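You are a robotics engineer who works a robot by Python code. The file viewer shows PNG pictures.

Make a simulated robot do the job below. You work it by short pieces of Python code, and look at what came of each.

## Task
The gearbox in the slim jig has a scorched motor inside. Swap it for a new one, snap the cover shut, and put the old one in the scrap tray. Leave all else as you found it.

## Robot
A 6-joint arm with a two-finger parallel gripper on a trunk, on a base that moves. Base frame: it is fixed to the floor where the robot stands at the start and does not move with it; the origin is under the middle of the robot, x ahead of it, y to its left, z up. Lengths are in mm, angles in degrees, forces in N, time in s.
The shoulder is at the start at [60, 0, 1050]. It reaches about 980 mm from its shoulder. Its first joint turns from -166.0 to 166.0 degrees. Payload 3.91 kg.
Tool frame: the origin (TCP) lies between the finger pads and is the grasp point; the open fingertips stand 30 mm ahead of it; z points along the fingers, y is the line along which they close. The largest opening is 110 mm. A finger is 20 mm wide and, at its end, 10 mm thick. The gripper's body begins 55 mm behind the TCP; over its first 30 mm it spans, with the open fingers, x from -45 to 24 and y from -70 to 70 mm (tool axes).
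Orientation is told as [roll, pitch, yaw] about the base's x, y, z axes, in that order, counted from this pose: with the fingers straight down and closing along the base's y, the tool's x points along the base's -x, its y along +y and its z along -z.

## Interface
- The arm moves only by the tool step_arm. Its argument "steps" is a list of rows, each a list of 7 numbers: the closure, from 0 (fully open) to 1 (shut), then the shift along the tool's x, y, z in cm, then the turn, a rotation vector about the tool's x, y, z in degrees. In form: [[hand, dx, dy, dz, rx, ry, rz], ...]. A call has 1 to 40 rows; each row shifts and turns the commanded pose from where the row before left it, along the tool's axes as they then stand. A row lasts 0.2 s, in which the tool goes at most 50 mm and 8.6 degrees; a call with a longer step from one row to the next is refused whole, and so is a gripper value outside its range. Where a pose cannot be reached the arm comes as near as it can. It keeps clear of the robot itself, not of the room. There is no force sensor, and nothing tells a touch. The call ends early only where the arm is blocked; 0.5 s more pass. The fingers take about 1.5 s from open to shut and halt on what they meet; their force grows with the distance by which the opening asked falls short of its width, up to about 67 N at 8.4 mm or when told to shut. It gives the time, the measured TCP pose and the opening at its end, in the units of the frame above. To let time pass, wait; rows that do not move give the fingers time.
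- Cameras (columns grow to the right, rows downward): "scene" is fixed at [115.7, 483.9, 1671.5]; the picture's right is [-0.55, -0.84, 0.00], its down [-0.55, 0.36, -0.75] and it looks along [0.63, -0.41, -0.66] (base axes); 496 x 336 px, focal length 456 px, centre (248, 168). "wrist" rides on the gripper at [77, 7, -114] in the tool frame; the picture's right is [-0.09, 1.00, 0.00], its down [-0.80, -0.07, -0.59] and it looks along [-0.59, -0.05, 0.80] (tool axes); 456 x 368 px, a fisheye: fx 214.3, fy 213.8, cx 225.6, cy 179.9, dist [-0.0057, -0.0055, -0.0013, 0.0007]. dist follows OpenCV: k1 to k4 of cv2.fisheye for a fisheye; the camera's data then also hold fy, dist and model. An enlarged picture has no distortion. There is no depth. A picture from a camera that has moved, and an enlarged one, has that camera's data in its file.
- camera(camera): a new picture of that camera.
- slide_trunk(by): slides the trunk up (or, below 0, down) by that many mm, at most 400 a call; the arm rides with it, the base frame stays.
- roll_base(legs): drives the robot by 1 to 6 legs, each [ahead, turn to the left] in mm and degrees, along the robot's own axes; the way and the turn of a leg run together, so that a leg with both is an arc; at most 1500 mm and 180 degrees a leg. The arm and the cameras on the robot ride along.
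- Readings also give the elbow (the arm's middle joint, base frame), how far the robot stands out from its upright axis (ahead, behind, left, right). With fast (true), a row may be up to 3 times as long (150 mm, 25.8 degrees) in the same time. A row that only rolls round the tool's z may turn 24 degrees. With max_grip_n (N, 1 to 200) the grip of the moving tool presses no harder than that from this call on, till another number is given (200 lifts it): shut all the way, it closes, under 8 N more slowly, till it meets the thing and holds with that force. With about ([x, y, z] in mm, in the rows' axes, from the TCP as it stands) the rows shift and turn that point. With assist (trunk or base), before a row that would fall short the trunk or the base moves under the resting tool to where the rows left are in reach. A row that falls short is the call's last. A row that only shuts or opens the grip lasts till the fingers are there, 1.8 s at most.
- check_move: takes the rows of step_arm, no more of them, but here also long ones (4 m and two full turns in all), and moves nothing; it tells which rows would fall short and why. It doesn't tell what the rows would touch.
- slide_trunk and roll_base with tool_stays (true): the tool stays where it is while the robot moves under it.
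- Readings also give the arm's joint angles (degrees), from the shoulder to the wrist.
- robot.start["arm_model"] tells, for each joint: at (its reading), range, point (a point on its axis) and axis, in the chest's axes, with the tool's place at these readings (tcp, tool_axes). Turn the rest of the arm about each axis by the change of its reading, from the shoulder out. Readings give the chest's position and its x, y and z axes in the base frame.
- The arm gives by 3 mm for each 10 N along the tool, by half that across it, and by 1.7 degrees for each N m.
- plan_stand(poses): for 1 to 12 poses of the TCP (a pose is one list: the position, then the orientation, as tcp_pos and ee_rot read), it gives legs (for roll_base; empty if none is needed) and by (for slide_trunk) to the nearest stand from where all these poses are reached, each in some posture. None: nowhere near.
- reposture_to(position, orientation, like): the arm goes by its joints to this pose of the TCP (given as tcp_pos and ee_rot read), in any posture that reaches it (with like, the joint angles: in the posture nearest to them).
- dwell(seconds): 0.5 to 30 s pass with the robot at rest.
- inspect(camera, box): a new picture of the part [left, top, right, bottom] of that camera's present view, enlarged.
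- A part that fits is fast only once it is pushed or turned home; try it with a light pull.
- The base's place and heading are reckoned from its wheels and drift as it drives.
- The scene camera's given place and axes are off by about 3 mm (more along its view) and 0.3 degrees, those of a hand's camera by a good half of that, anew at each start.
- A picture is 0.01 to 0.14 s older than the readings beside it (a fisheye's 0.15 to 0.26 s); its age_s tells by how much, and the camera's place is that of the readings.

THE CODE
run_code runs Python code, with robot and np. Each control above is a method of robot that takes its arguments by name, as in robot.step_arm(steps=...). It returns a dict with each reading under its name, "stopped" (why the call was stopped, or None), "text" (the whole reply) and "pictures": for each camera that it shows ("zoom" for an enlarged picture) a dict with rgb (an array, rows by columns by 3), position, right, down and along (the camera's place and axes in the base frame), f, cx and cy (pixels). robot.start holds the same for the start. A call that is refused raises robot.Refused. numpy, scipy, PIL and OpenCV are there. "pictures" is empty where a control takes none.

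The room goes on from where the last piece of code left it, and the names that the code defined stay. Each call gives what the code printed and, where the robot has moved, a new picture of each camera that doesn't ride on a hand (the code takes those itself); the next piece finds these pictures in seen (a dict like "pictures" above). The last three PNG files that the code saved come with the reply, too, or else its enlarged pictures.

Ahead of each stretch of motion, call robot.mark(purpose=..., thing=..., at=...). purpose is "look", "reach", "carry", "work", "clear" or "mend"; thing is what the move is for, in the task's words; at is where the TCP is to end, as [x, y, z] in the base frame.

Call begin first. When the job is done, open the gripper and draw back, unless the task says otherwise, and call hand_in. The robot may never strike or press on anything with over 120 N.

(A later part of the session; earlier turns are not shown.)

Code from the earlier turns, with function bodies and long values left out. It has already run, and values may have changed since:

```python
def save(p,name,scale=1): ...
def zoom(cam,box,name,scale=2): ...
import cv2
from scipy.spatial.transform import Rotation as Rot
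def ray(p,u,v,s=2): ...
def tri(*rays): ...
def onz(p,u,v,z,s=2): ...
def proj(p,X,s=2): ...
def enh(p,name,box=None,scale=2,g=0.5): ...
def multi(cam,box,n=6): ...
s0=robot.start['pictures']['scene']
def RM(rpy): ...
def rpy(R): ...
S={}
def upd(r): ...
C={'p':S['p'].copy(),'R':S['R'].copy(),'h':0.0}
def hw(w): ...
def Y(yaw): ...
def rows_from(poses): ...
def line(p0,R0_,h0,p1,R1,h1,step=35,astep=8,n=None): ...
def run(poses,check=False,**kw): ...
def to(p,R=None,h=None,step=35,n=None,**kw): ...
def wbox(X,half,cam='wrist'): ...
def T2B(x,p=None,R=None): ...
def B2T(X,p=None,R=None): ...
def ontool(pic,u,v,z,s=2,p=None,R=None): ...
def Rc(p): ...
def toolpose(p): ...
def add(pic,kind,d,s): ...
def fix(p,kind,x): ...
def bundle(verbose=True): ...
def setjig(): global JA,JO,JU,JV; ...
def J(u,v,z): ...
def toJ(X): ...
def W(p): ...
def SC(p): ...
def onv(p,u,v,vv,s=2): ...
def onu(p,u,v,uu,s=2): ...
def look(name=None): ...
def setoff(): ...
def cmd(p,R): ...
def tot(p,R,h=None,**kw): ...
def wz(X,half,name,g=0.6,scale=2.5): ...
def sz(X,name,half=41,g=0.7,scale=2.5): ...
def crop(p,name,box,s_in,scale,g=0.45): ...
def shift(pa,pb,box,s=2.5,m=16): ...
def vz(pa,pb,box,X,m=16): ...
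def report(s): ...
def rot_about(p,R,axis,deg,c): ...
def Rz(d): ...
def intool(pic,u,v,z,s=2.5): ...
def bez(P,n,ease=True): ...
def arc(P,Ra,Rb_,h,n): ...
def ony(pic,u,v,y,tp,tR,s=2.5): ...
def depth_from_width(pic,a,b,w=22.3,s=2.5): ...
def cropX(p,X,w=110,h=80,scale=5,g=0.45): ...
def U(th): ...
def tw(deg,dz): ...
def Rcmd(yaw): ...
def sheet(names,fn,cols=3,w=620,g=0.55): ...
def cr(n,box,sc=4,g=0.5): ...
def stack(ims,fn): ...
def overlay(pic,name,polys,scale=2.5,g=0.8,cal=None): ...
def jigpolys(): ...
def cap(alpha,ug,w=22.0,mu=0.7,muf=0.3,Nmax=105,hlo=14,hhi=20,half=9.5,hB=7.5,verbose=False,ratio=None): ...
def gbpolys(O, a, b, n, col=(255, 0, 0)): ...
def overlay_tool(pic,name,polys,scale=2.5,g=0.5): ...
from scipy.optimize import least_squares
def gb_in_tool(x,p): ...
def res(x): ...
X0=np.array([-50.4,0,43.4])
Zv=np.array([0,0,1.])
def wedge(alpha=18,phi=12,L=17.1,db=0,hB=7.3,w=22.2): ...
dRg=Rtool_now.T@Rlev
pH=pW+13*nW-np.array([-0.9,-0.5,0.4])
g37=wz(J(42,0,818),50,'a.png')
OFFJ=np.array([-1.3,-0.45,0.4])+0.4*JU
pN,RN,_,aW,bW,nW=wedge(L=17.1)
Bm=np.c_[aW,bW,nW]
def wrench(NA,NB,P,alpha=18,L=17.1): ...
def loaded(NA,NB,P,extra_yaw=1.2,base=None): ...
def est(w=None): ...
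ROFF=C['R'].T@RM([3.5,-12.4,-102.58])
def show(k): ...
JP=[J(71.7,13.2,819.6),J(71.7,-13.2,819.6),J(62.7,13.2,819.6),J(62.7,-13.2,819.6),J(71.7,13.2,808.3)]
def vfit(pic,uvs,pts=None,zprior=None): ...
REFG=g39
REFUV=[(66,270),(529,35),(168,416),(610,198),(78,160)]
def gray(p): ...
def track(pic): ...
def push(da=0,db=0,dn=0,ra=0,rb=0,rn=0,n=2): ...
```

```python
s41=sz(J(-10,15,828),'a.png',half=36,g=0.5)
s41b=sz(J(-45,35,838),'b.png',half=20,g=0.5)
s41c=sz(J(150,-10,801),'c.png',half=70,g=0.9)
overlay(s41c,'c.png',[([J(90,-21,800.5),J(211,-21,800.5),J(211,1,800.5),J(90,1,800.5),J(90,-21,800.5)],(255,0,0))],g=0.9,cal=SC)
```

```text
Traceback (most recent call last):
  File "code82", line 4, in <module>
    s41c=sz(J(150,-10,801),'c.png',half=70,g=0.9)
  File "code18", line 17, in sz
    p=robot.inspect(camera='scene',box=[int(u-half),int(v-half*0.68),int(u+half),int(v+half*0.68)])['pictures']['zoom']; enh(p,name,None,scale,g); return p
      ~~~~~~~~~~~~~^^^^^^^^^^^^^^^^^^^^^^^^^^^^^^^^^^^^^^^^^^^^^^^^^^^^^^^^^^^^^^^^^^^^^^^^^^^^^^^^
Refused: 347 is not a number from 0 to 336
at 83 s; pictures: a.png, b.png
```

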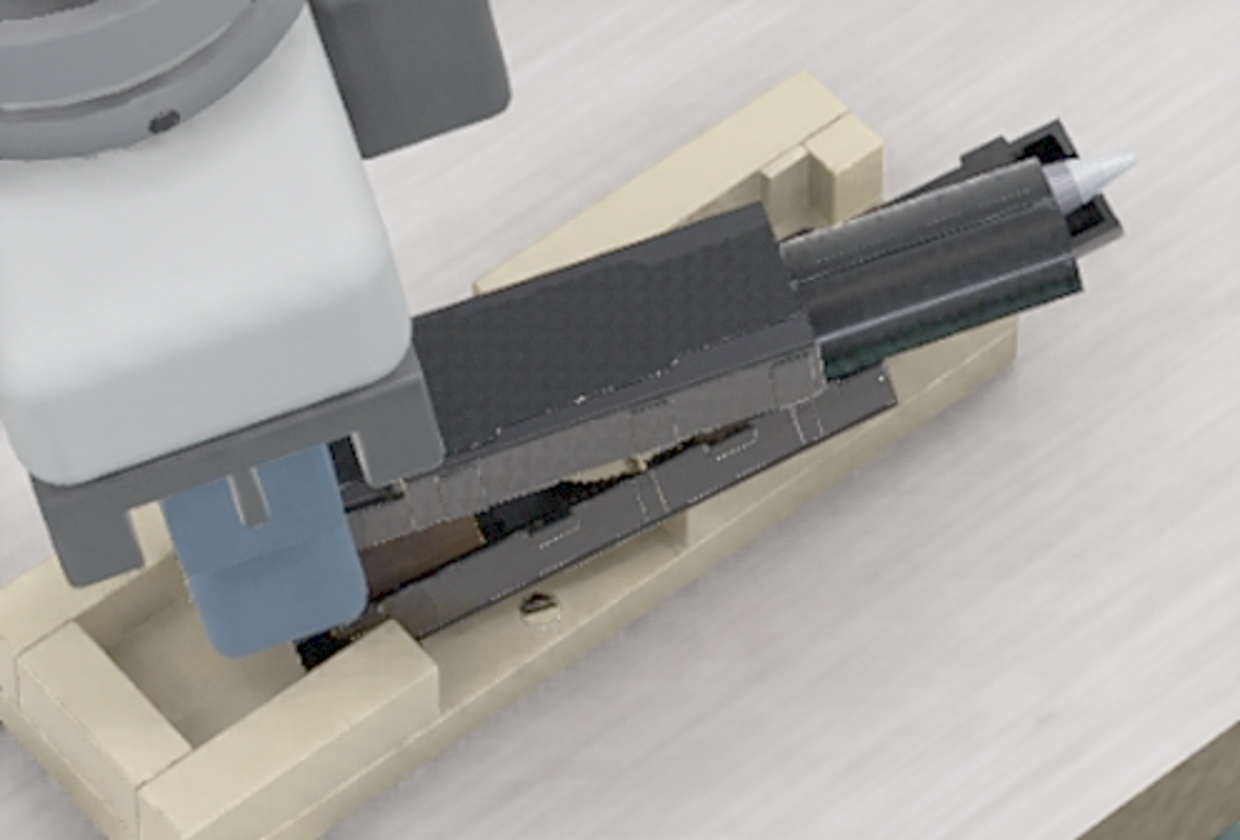

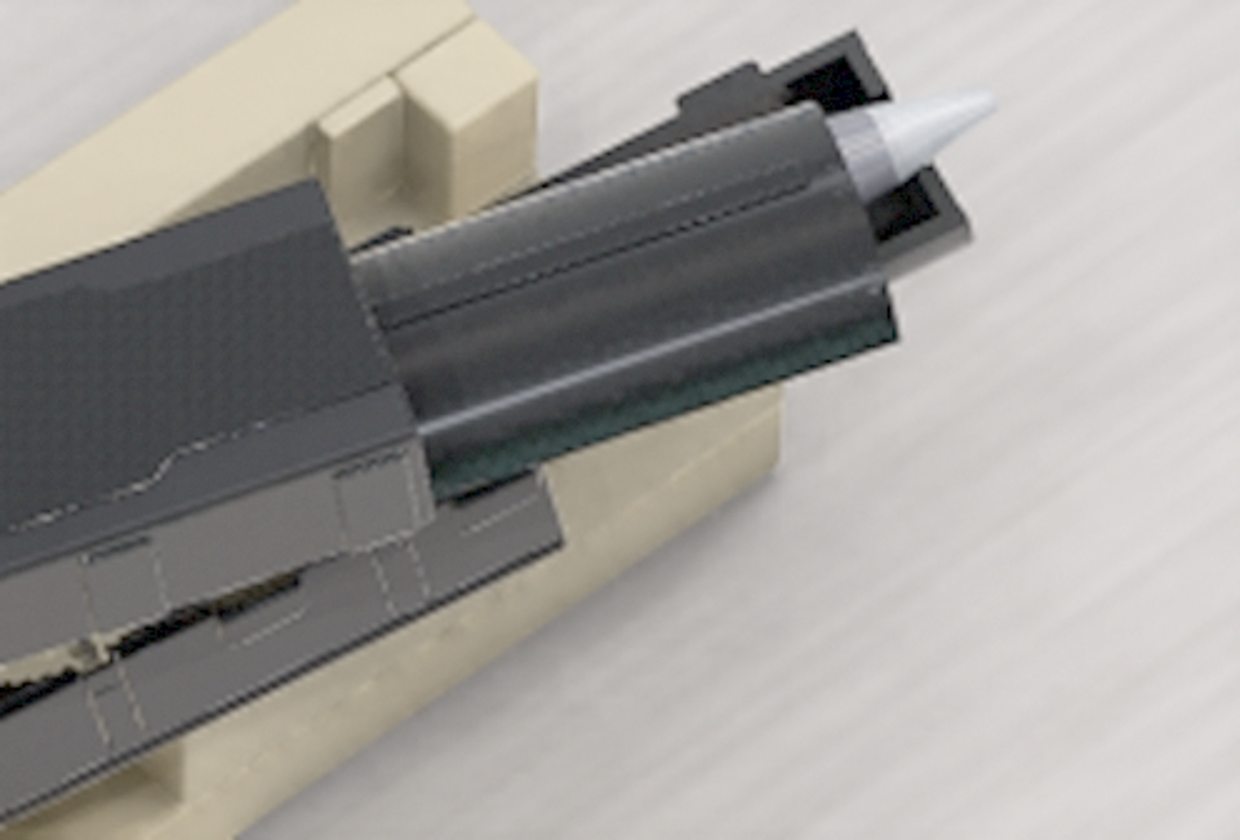

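```python
sc_=robot.camera(camera='scene')['pictures']['scene']
overlay(sc_,'c.png',[([J(90,-21,800.5),J(211,-21,800.5),J(211,1,800.5),J(90,1,800.5),J(90,-21,800.5)],(255,0,0))],g=0.9,cal=SC)
print(onz(SC(s0),*proj(s0,[600,300,800.5],2),800.5))
```

```text
[599.48 300.14 800.5 ]
at 83 s; pictures: c.png
```

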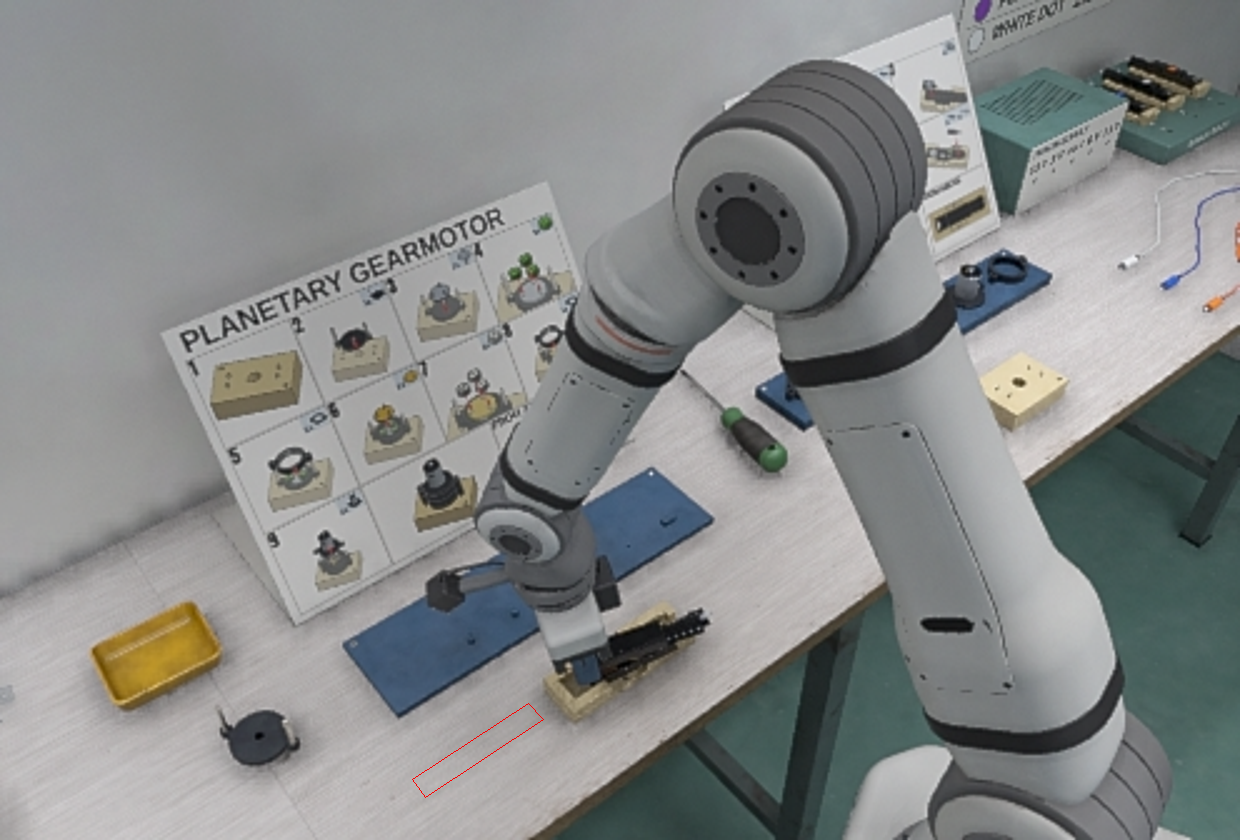

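```python
def Rg(th): return np.c_[U(th),-U(th+90),-Zv]     # tool axes for a level gearbox with rear toward th
RL=Rg(95.81)@dRg.T@ROFF.T
pL=J(152+50.4,-10,800.5+31.4+0.3)-np.array([-1.0,-0.5,0.7])
print(pL,rpy(RL))
p0=C['p'].copy(); R0_=C['R'].copy()
poses=[(p0+8*nW,R0_,1.0)]+arc([p0+8*nW,p0+45*nW,pL+[0,0,90],pL+[0,0,6]],R0_,RL,1.0,8)+[(pL,RL,1.0)]
for p_,R_,_ in poses:
    print(toJ(p_).round(),[toJ(p_+R_@(X0+np.array([u,0,-12]))).round() for u in (61,-60)])
robot.mark(purpose='carry',thing='gearbox cover',at=list(map(float,pL)))
run(poses)
w42=look()
s42=sz(J(150,-10,810),'a.png',half=38,g=0.6)
s42h=sz(J(-10,15,822),'b.png',half=32,g=0.5)
s42m=sz(J(25,5,820),'c.png',half=14,g=0.5)
```

```text
[639.44 336.21 831.5 ] [ -0.3   -0.37 -84.38]
[ 49.  -2. 876.] [array([ 53.,  -6., 843.]), array([-57.,  40., 863.])]
[ 58.  -2. 888.] [array([ 63.,  -6., 855.]), array([-50.,  35., 873.])]
[ 79.  -4. 897.] [array([ 84.,  -7., 865.]), array([-30.,  28., 881.])]
[107.  -5. 902.] [array([113.,  -8., 870.]), array([ -3.,  22., 883.])]
[139.  -7. 900.] [array([146.,  -9., 868.]), array([ 28.,  14., 879.])]
[169.  -9. 891.] [array([177., -11., 859.]), array([ 58.,   7., 867.])]
[191. -10. 873.] [array([200., -11., 841.]), array([ 80.,   1., 847.])]
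[201. -11. 853.] [array([211., -11., 821.]), array([ 90.,  -5., 824.])]
[203. -11. 837.] [array([213., -11., 806.]), array([ 92., -11., 807.])]
[203. -11. 831.] [array([213., -11., 800.]), array([ 92., -11., 801.])]
t 85.1 tcp [638.8, 335.0, 830.2] rot [-0.4, -0.4, -84.5] w 21.5 stopped None
   cmd [639.44 336.21 831.5 ] [ -0.3   -0.37 -84.38] err [-0.64 -1.21 -1.3 ]
   true J [202.08  -9.46 830.42] rpy [ -0.45  -0.34 -84.56] off [-1.5  -0.88 -1.08]
at 85 s; pictures: scene, a.png, b.png, c.png
```

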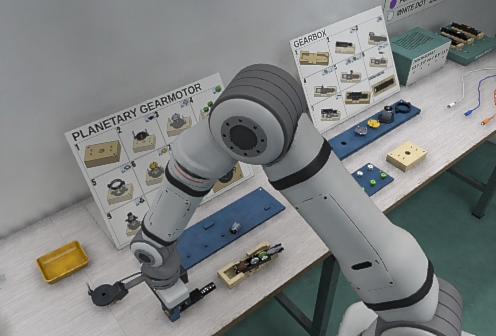

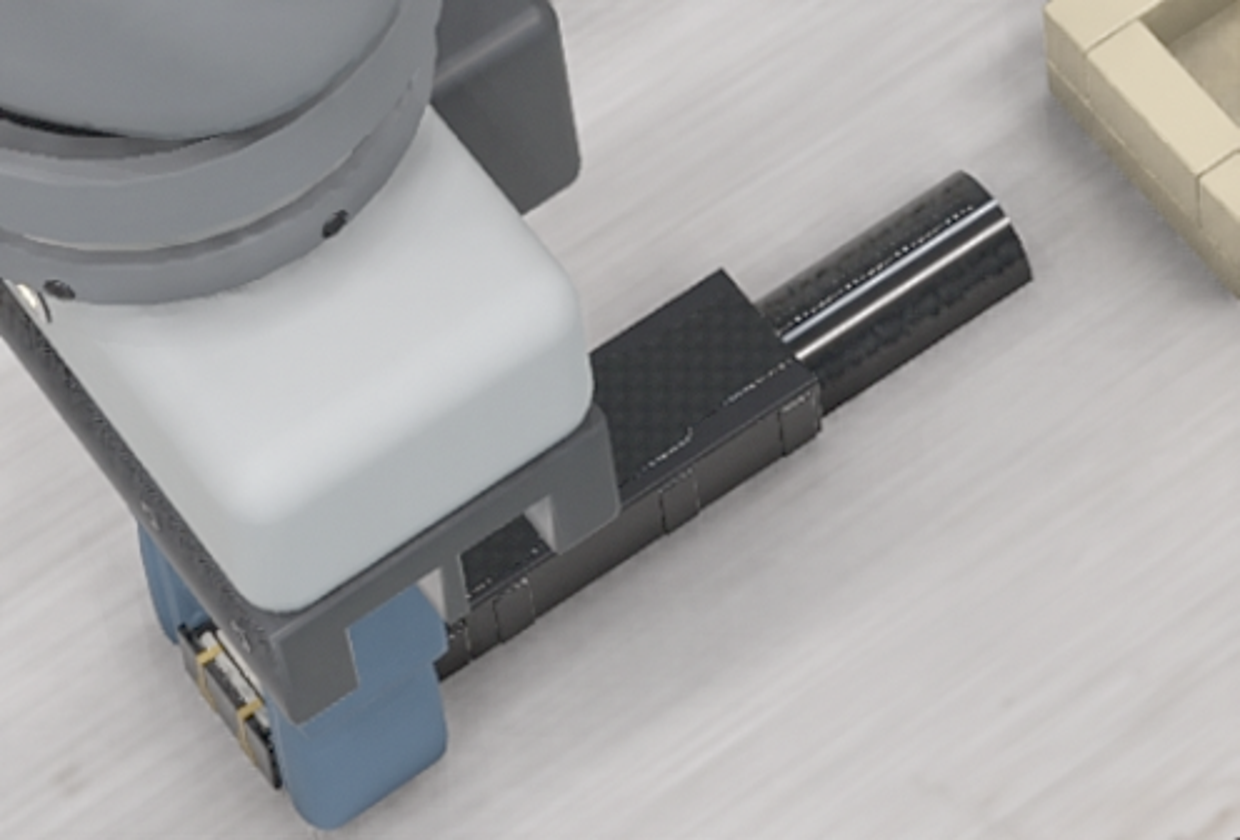

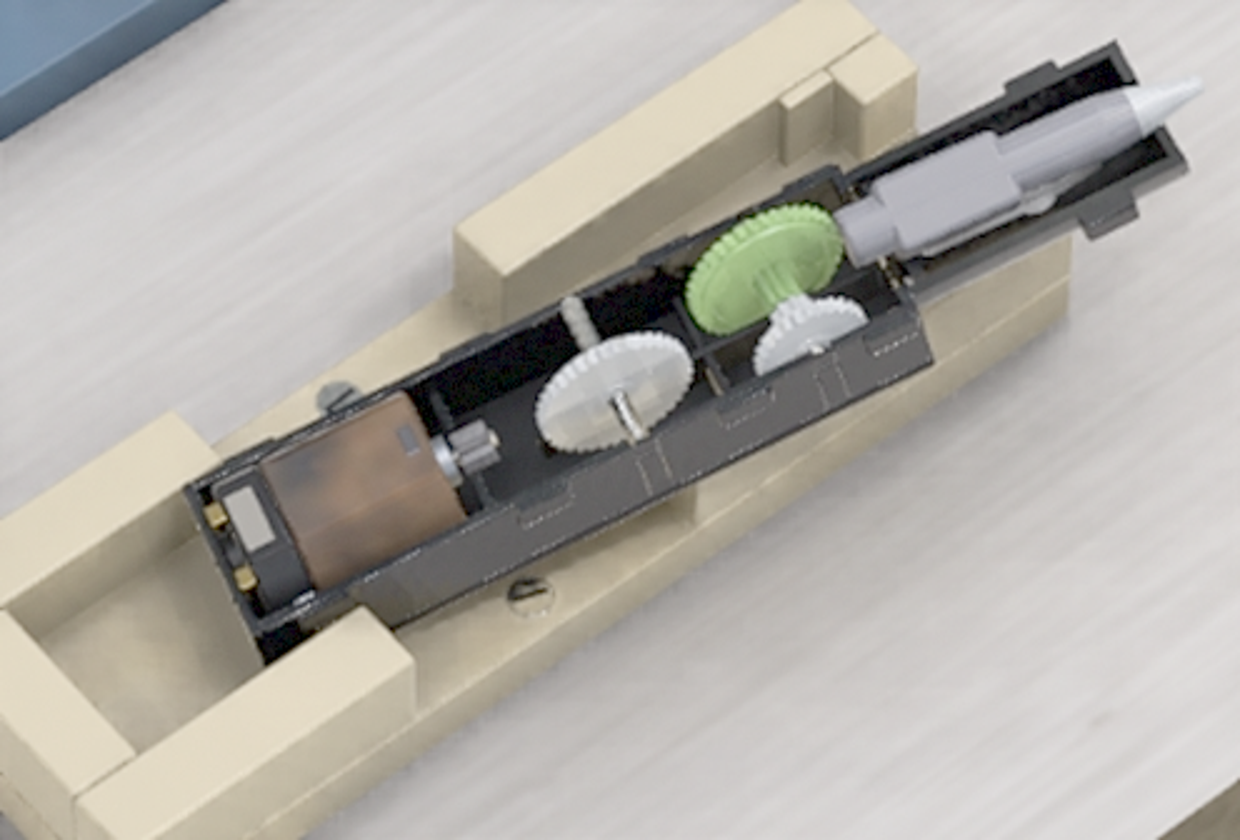

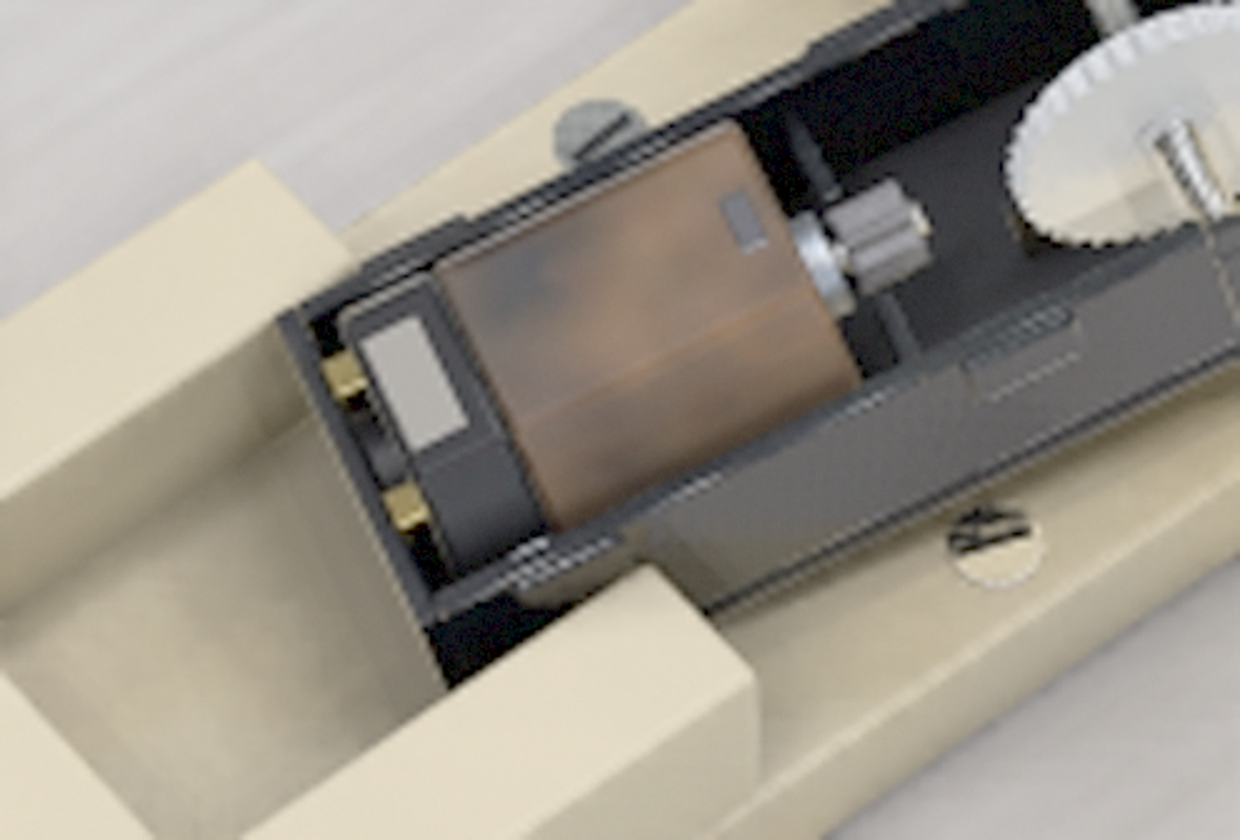

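```python
HP=[((61,-11.15,12),(186,487)),((61,11.15,12),(252,632)),((-24.5,11.15,0),(932,361)),((-24.5,11.15,12),(912,290)),((-24.5,-11.15,12),(835,166)),((-60.2,-8.7,12),(1115,42)),((-60.2,8.7,12),(1185,156))]
JB=np.c_[JU,JV,Zv]
def hpose(x): return J(*x[:3]), JB@Rot.from_euler('ZYX',x[3:],degrees=True).as_matrix()
def hres(x,views,contacts=True):
    O_,R_=hpose(x); out=[]
    for q,P in views:
        out+= [ (proj(q,O_+R_@np.array(p),2.5)-np.array(uv))/3 for p,uv in P]
    out=np.concatenate(out)
    if contacts:
        zc=min((O_+R_@np.array([61,s_*11.15,0]))[2] for s_ in (1,-1))
        hb=max((R_.T@(J(-12.4,v,819.6)-O_))[2] for v in (13.2,22.2))
        out=np.r_[out,(zc-808.3)/0.2,hb/0.2]
    return out
r_=least_squares(hres,[-18,15,820,-13,11,0],args=([(SC(s42h),HP)],)); print(r_.x.round(2),r_.fun.round(1))
OH,RH=hpose(r_.x); xH=r_.x
overlay(s42h,'a.png',gbpolys(OH,*RH.T)[2:]+jigpolys(),g=0.5,cal=SC)
for u in (2,22):
    for v in (-27,-11,11,27): print(u,v,toJ(OH+RH@np.array([u,v,5])).round(1))
```

```text
[-20.43  14.95 821.38 -15.55  11.97   2.48] [-0.9 -0.1  0.6 -1.   0.8 -1.   1.5  3.2  0.6 -0.6 -0.4  1.4 -2.  -2.
 -0.2 -0.3]
2 -27 [-25.1 -12.  824.7]
2 -11 [-20.7   3.4 825.4]
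2 11 [-14.6  24.5 826.3]
2 27 [-10.1  39.9 827. ]
22 -27 [ -6.2 -17.2 820.6]
22 -11 [ -1.8  -1.9 821.2]
22 11 [  4.3  19.3 822.2]
22 27 [  8.7  34.6 822.8]
at 85 s; pictures: a.png
```

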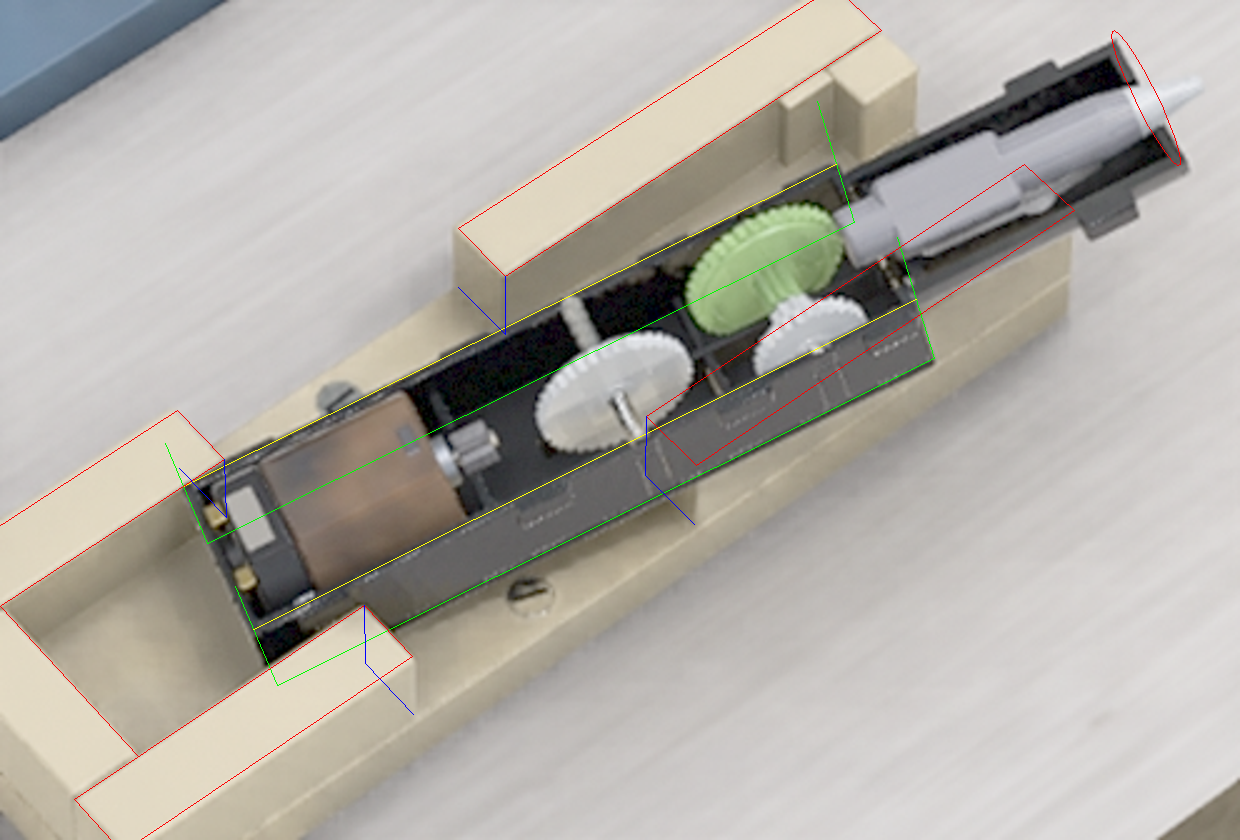

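```python
xH[5]=1.5
OH,RH=hpose(xH)
RT=RH@np.diag([1,-1,-1.])
OFFH=np.array([-1.2,-0.4,0.6])
pG=OH+RH@np.array([12,0,35])-OFFH; RTc=RT@ROFF.T
print(pG,rpy(RTc))
p0=C['p'].copy(); R0_=C['R'].copy()
robot.mark(purpose='clear',thing='gearbox cover',at=list(map(float,p0+[0,0,25])))
run([(p0,R0_,hw(32)),(p0+[0,0,14],R0_,hw(34))])
robot.mark(purpose='reach',thing='gearbox housing',at=list(map(float,pG)))
nH=RH[:,2]
run(arc([C['p'],C['p']+[0,0,55],pG+nH*60,pG+nH*16],R0_,RTc,hw(36),8))
w43=look()
g43=wz(OH+RH@np.array([30,0,12]),62,'a.png',g=0.5)
overlay(g43,'b.png',gbpolys(OH,*RH.T)[2:]+jigpolys(),g=0.5,cal=W)
s43=sz(J(152,-10,806),'c.png',half=34,g=0.6)
```

```text
[641.51 130.47 852.52] [ -1.49 -11.66 -99.87]
t 86.4 tcp [638.6, 336.0, 845.0] rot [-0.4, -0.4, -84.5] w 36.6 stopped None
   cmd [639.44 336.21 845.5 ] [ -0.3   -0.37 -84.38] err [-0.84 -0.21 -0.5 ]
t 88.5 tcp [641.5, 132.7, 868.4] rot [-1.5, -11.9, -100.0] w 36.6 stopped None
   cmd [642.48 133.67 868.16] [ -1.49 -11.66 -99.87] err [-0.98 -0.97  0.24]
   true J [  0.65   6.98 868.04] rpy [ -1.5  -11.78 -99.94] off [-0.5  -0.38 -0.12]
at 88 s; pictures: scene, a.png, b.png, c.png
```

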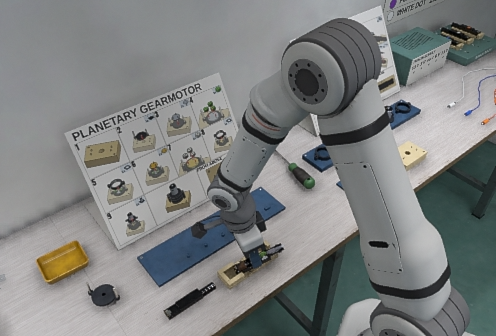

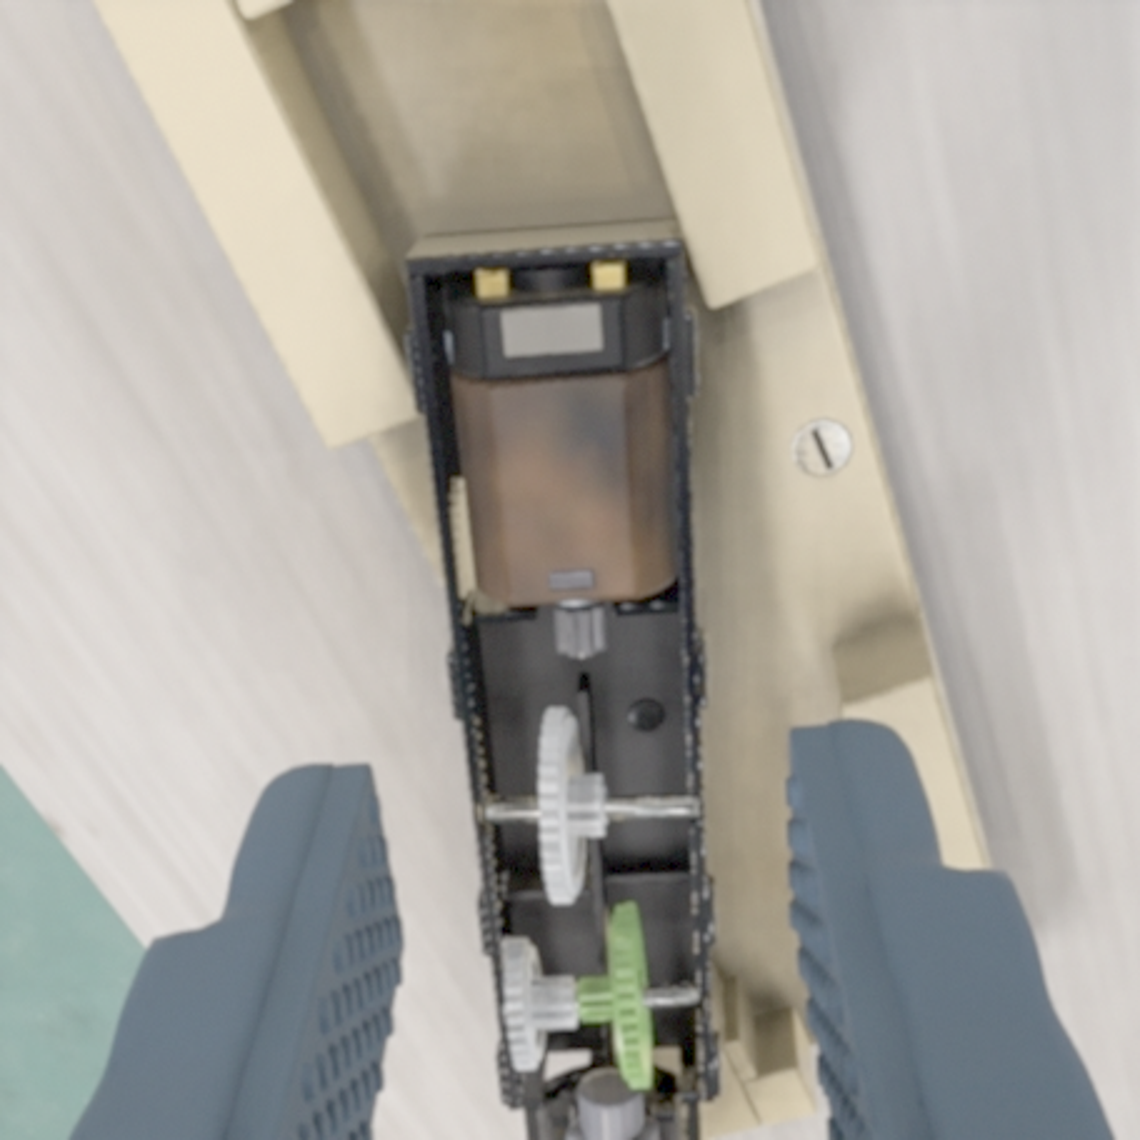

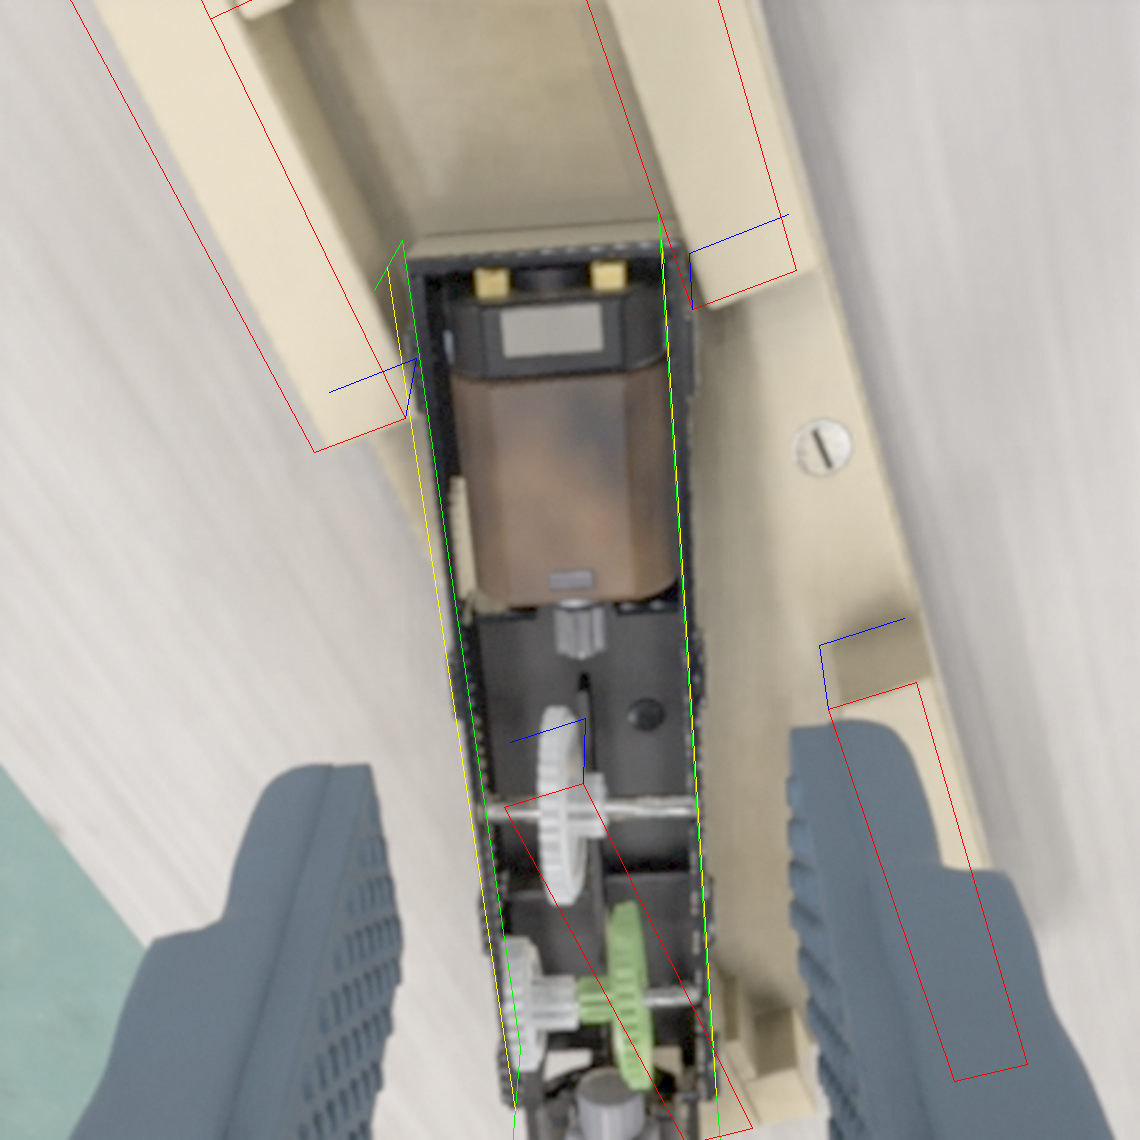

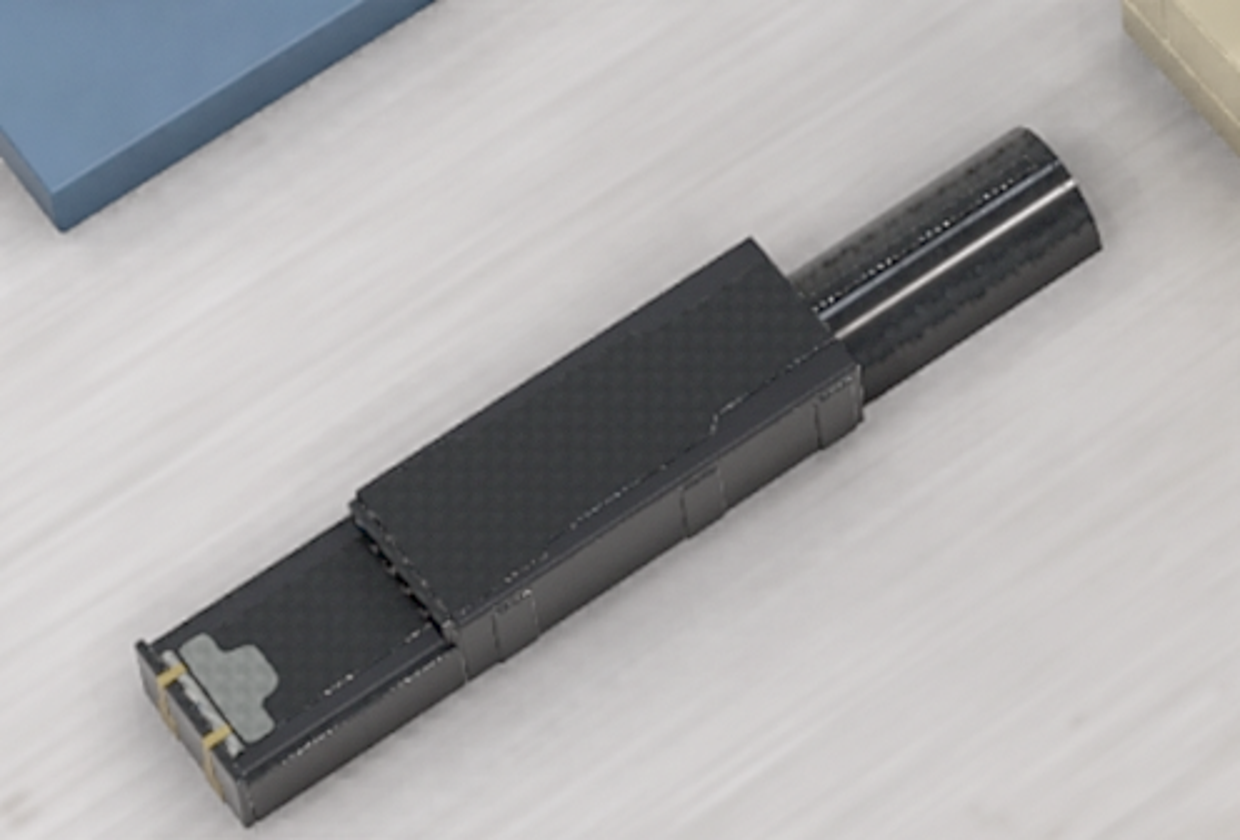

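```python
def corrected(pic,p_,R_):
    q=dict(W(pic)); tp,tR=toolpose(pic); Q=R_@tR.T
    q['position']=p_+Q@(np.array(q['position'])-tp)
    for k in ('right','down','along'): q[k]=Q@np.array(q[k])
    return q
pts=[J(30,13.2,819.6),J(30,22.2,819.6),J(30,-13.2,819.6),J(30,-22.2,819.6),J(-12.4,-13.2,819.6),J(-12.4,-22.2,819.6),J(62.7,13.2,819.6)]
uvs=[(421,414),(330,449),(712,311),(815,268),(843,706),(932,678),(243,21)]
p_,R_,r=vfit(g43,uvs,pts); print('true-cmd',p_-C['p'],r.x.round(2),(r.fun[:14]*2.5).round(0))
q43=corrected(g43,p_,R_)
HW=[((61,11.15,12),(405,259)),((61,-11.15,12),(683,238)),((61,11.15,0),(417,236)),((-24.5,11.15,12),(507,1105)),((-24.5,-11.15,12),(712,1098))]
r_=least_squares(hres,xH,args=([(SC(s42h),HP),(q43,HW)],)); print(r_.x.round(2),r_.fun.round(1))
xH=r_.x; OH,RH=hpose(xH)
OFFH=0.5*(p_-C['p'])+0.5*np.array([-1.0,-0.5,0.4])
RT=RH@np.diag([1,-1,-1.]); pG=OH+RH@np.array([12,0,35])-OFFH; RTc=RT@ROFF.T; nH=RH[:,2]
print(pG,rpy(RTc))
```

```text
true-cmd [-1.9   0.45  1.22] [-1.4   0.83  1.34  0.01  0.01  0.06] [ 5.  2.  5.  1. -1. -3.  0.  1. -1. -0. -2.  1. -6. -1.]
[-19.92  15.85 822.25 -16.33  13.09   1.81] [-0.8  1.   0.   0.8  1.3  0.2  1.5  4.9  1.2  0.2  0.6  2.2 -1.5 -0.7
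  0.9  0.4 -0.9 -0.2  1.1  0.2  3.5  1.4  2.3 -0.6 -1.  -3.8]
[641.36 131.02 852.8 ] [  -1.8   -12.78 -100.65]
at 88 s; pictures: none, as the robot has not moved
```

```python
xg=xH.copy(); xg[4]=12.6; xg[2]-=0.4
OH,RH=hpose(xg)
RT=RH@np.diag([1,-1,-1.]); pG=OH+RH@np.array([12,0,35])-OFFH; RTc=RT@ROFF.T; nH=RH[:,2]
robot.mark(purpose='reach',thing='gearbox housing',at=list(map(float,pG)))
run([(pG+5*nH,RTc,hw(31)),(pG,RTc,hw(29)),(pG,RTc,1.0)],max_grip_n=25)
assert 20<S['w']<24
RJ=Rg(95.81)@ROFF.T
pJ=J(12-0.3,0,808.3+35)-OFFH
robot.mark(purpose='carry',thing='gearbox housing',at=list(map(float,pJ)))
poses=[(pG+6*nH,RTc,1.0)]+arc([pG+6*nH,pG+17*nH,pJ+[0,0,24],pJ+[0,0,15]],RTc,RJ,1.0,4)
for p_,R_,_ in poses:
    print(toJ(p_).round(),[toJ(p_+R_@np.array([u-12,0,35])).round() for u in (61,0,-24.5)])
run(poses)
w44=look()
g44=wz(J(30,0,825),62,'a.png',g=0.5)
tp,tR=toolpose(g44)
gp=gbpolys(tp+tR@np.array([-12,0,35]),tR[:,0],-tR[:,1],-tR[:,2])[2:]
overlay(g44,'a.png',gp+jigpolys(),g=0.5,cal=W)
s44=sz(J(0,0,825),'b.png',half=36,g=0.5)
overlay(s44,'b.png',gp+jigpolys(),g=0.5,cal=SC)
```

```text
t 90.3 tcp [642.2, 129.9, 851.9] rot [-1.9, -12.6, -100.6] w 22.9 stopped None
   cmd [641.31 130.76 852.57] [  -1.8   -12.29 -100.65] err [ 0.89 -0.86 -0.67]
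[ -1.   7. 858.] [array([ 38.,  -3., 814.]), array([-19.,  14., 827.]), array([-42.,  21., 832.])]
[  1.   6. 863.] [array([ 43.,  -2., 820.]), array([-16.,  11., 830.]), array([-39.,  16., 834.])]
[  6.   3. 865.] [array([ 51.,  -3., 826.]), array([ -9.,   6., 832.]), array([-33.,   9., 834.])]
[ 11.  -1. 862.] [array([ 58.,  -4., 824.]), array([ -3.,   1., 827.]), array([-27.,   3., 829.])]
[ 12.  -1. 857.] [array([ 61.,  -2., 823.]), array([ -0.,  -1., 822.]), array([-25.,  -1., 822.])]
t 91.8 tcp [647.6, 143.0, 857.9] rot [0.1, 0.1, -84.5] w 22.9 stopped None
   cmd [649.26 145.01 857.49] [ -0.02   0.31 -84.31] err [-1.66 -2.01  0.41]
   true J [ 10.78  -0.29 857.47] rpy [  0.02   0.25 -84.47] off [-1.07 -0.91 -0.02]
at 92 s; pictures: scene, a.png, b.png
```

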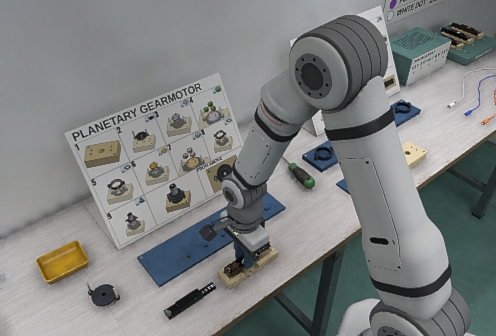

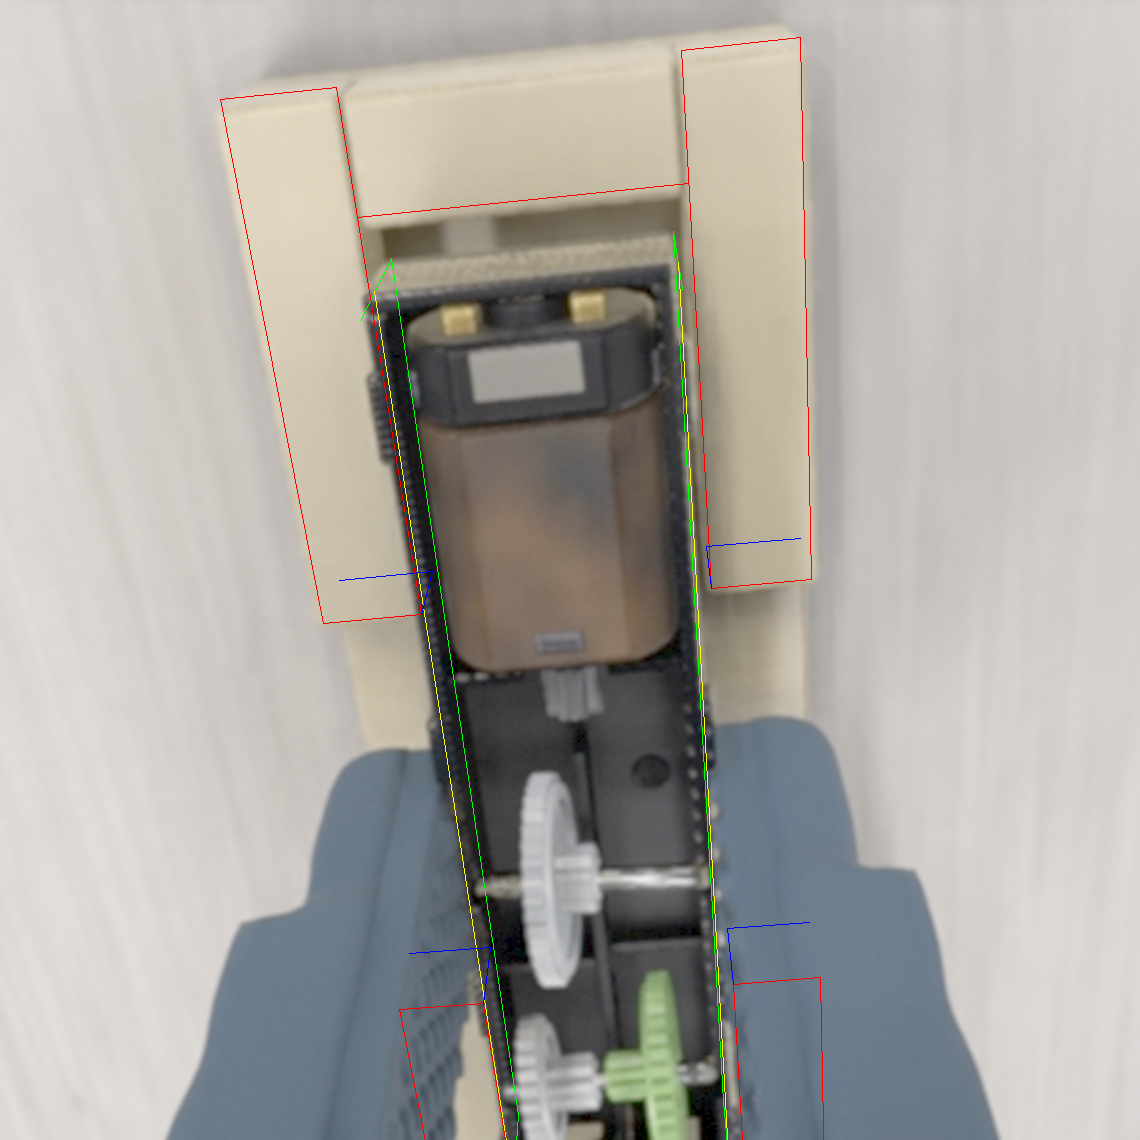

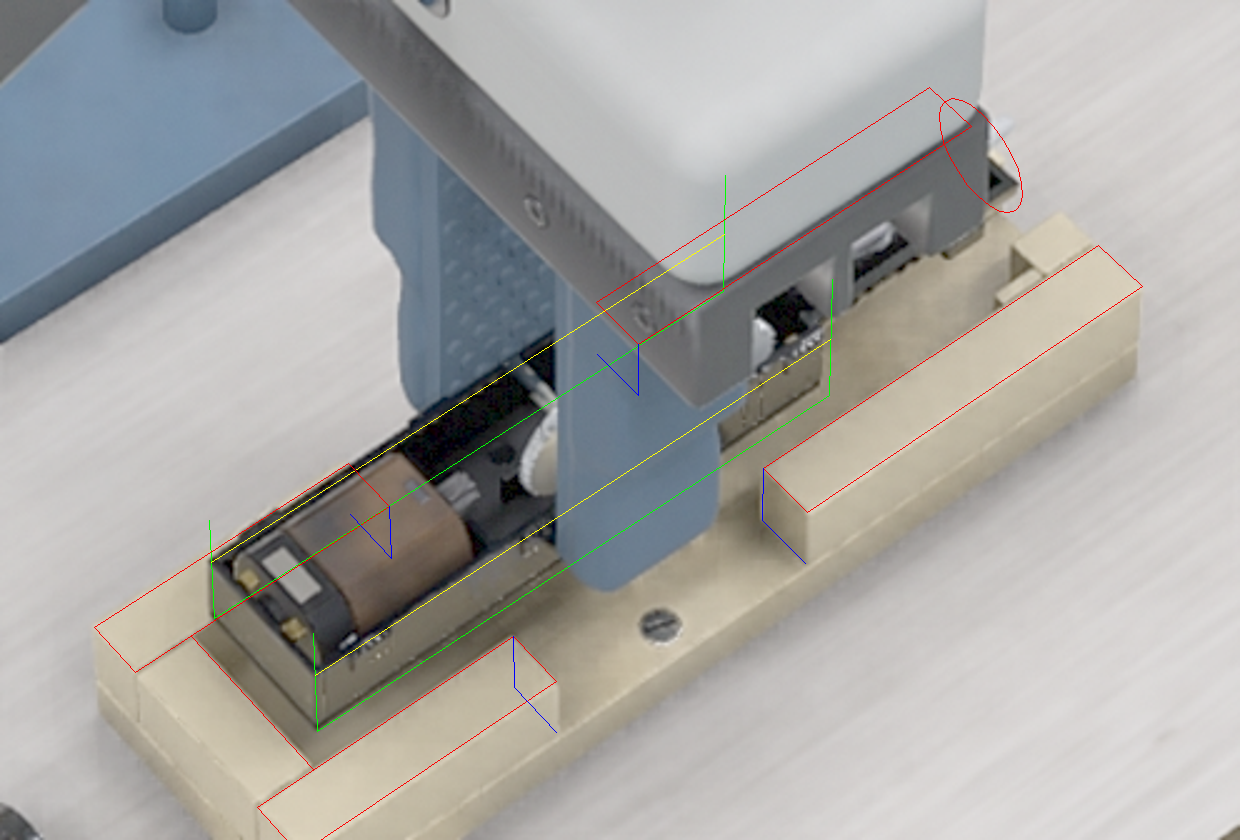

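```python
pS=C['p']+[0,0,-15.0]+0.3*JU+0.2*JV
robot.mark(purpose='carry',thing='gearbox housing',at=list(map(float,pS)))
run([(pS+[0,0,8],RJ,1.0),(pS+[0,0,2],RJ,1.0),(pS,RJ,1.0),(pS,RJ,hw(30))])
pM=pS+(46.5-12)*JU+[0,0,7.8]
robot.mark(purpose='reach',thing='scorched motor',at=list(map(float,pM)))
run([(pS+[0,0,9],RJ,hw(30)),(pS+[0,0,15]+10*JU,RJ,hw(29)),(pM+[0,0,7]-6*JU,RJ,hw(28)),(pM+[0,0,5],RJ,hw(28))])
w45=look()
g45=wz(J(50,0,822),45,'a.png',g=0.5)
gp=gbpolys(J(0,0,808.3),JU,JV,Zv)[2:]
overlay(g45,'c.png',gp+jigpolys(),g=0.5,cal=W)
s45=sz(J(20,0,822),'b.png',half=36,g=0.5)
overlay(s45,'b.png',gp+jigpolys(),g=0.5,cal=SC)
```

```text
t 93.2 tcp [648.3, 144.3, 841.4] rot [0.0, 0.1, -84.4] w 29.4 stopped None
   cmd [649.03 145.29 842.49] [ -0.02   0.31 -84.31] err [-0.73 -0.99 -1.09]
t 95.0 tcp [646.2, 180.1, 856.1] rot [-0.1, 0.1, -84.4] w 32.7 stopped None
   cmd [645.53 179.61 855.29] [ -0.02   0.31 -84.31] err [0.67 0.49 0.81]
   true J [ 47.04  -0.45 855.64] rpy [ -0.19   0.21 -84.39] off [-0.86  0.58  0.35]
at 95 s; pictures: scene, a.png, c.png, b.png
```

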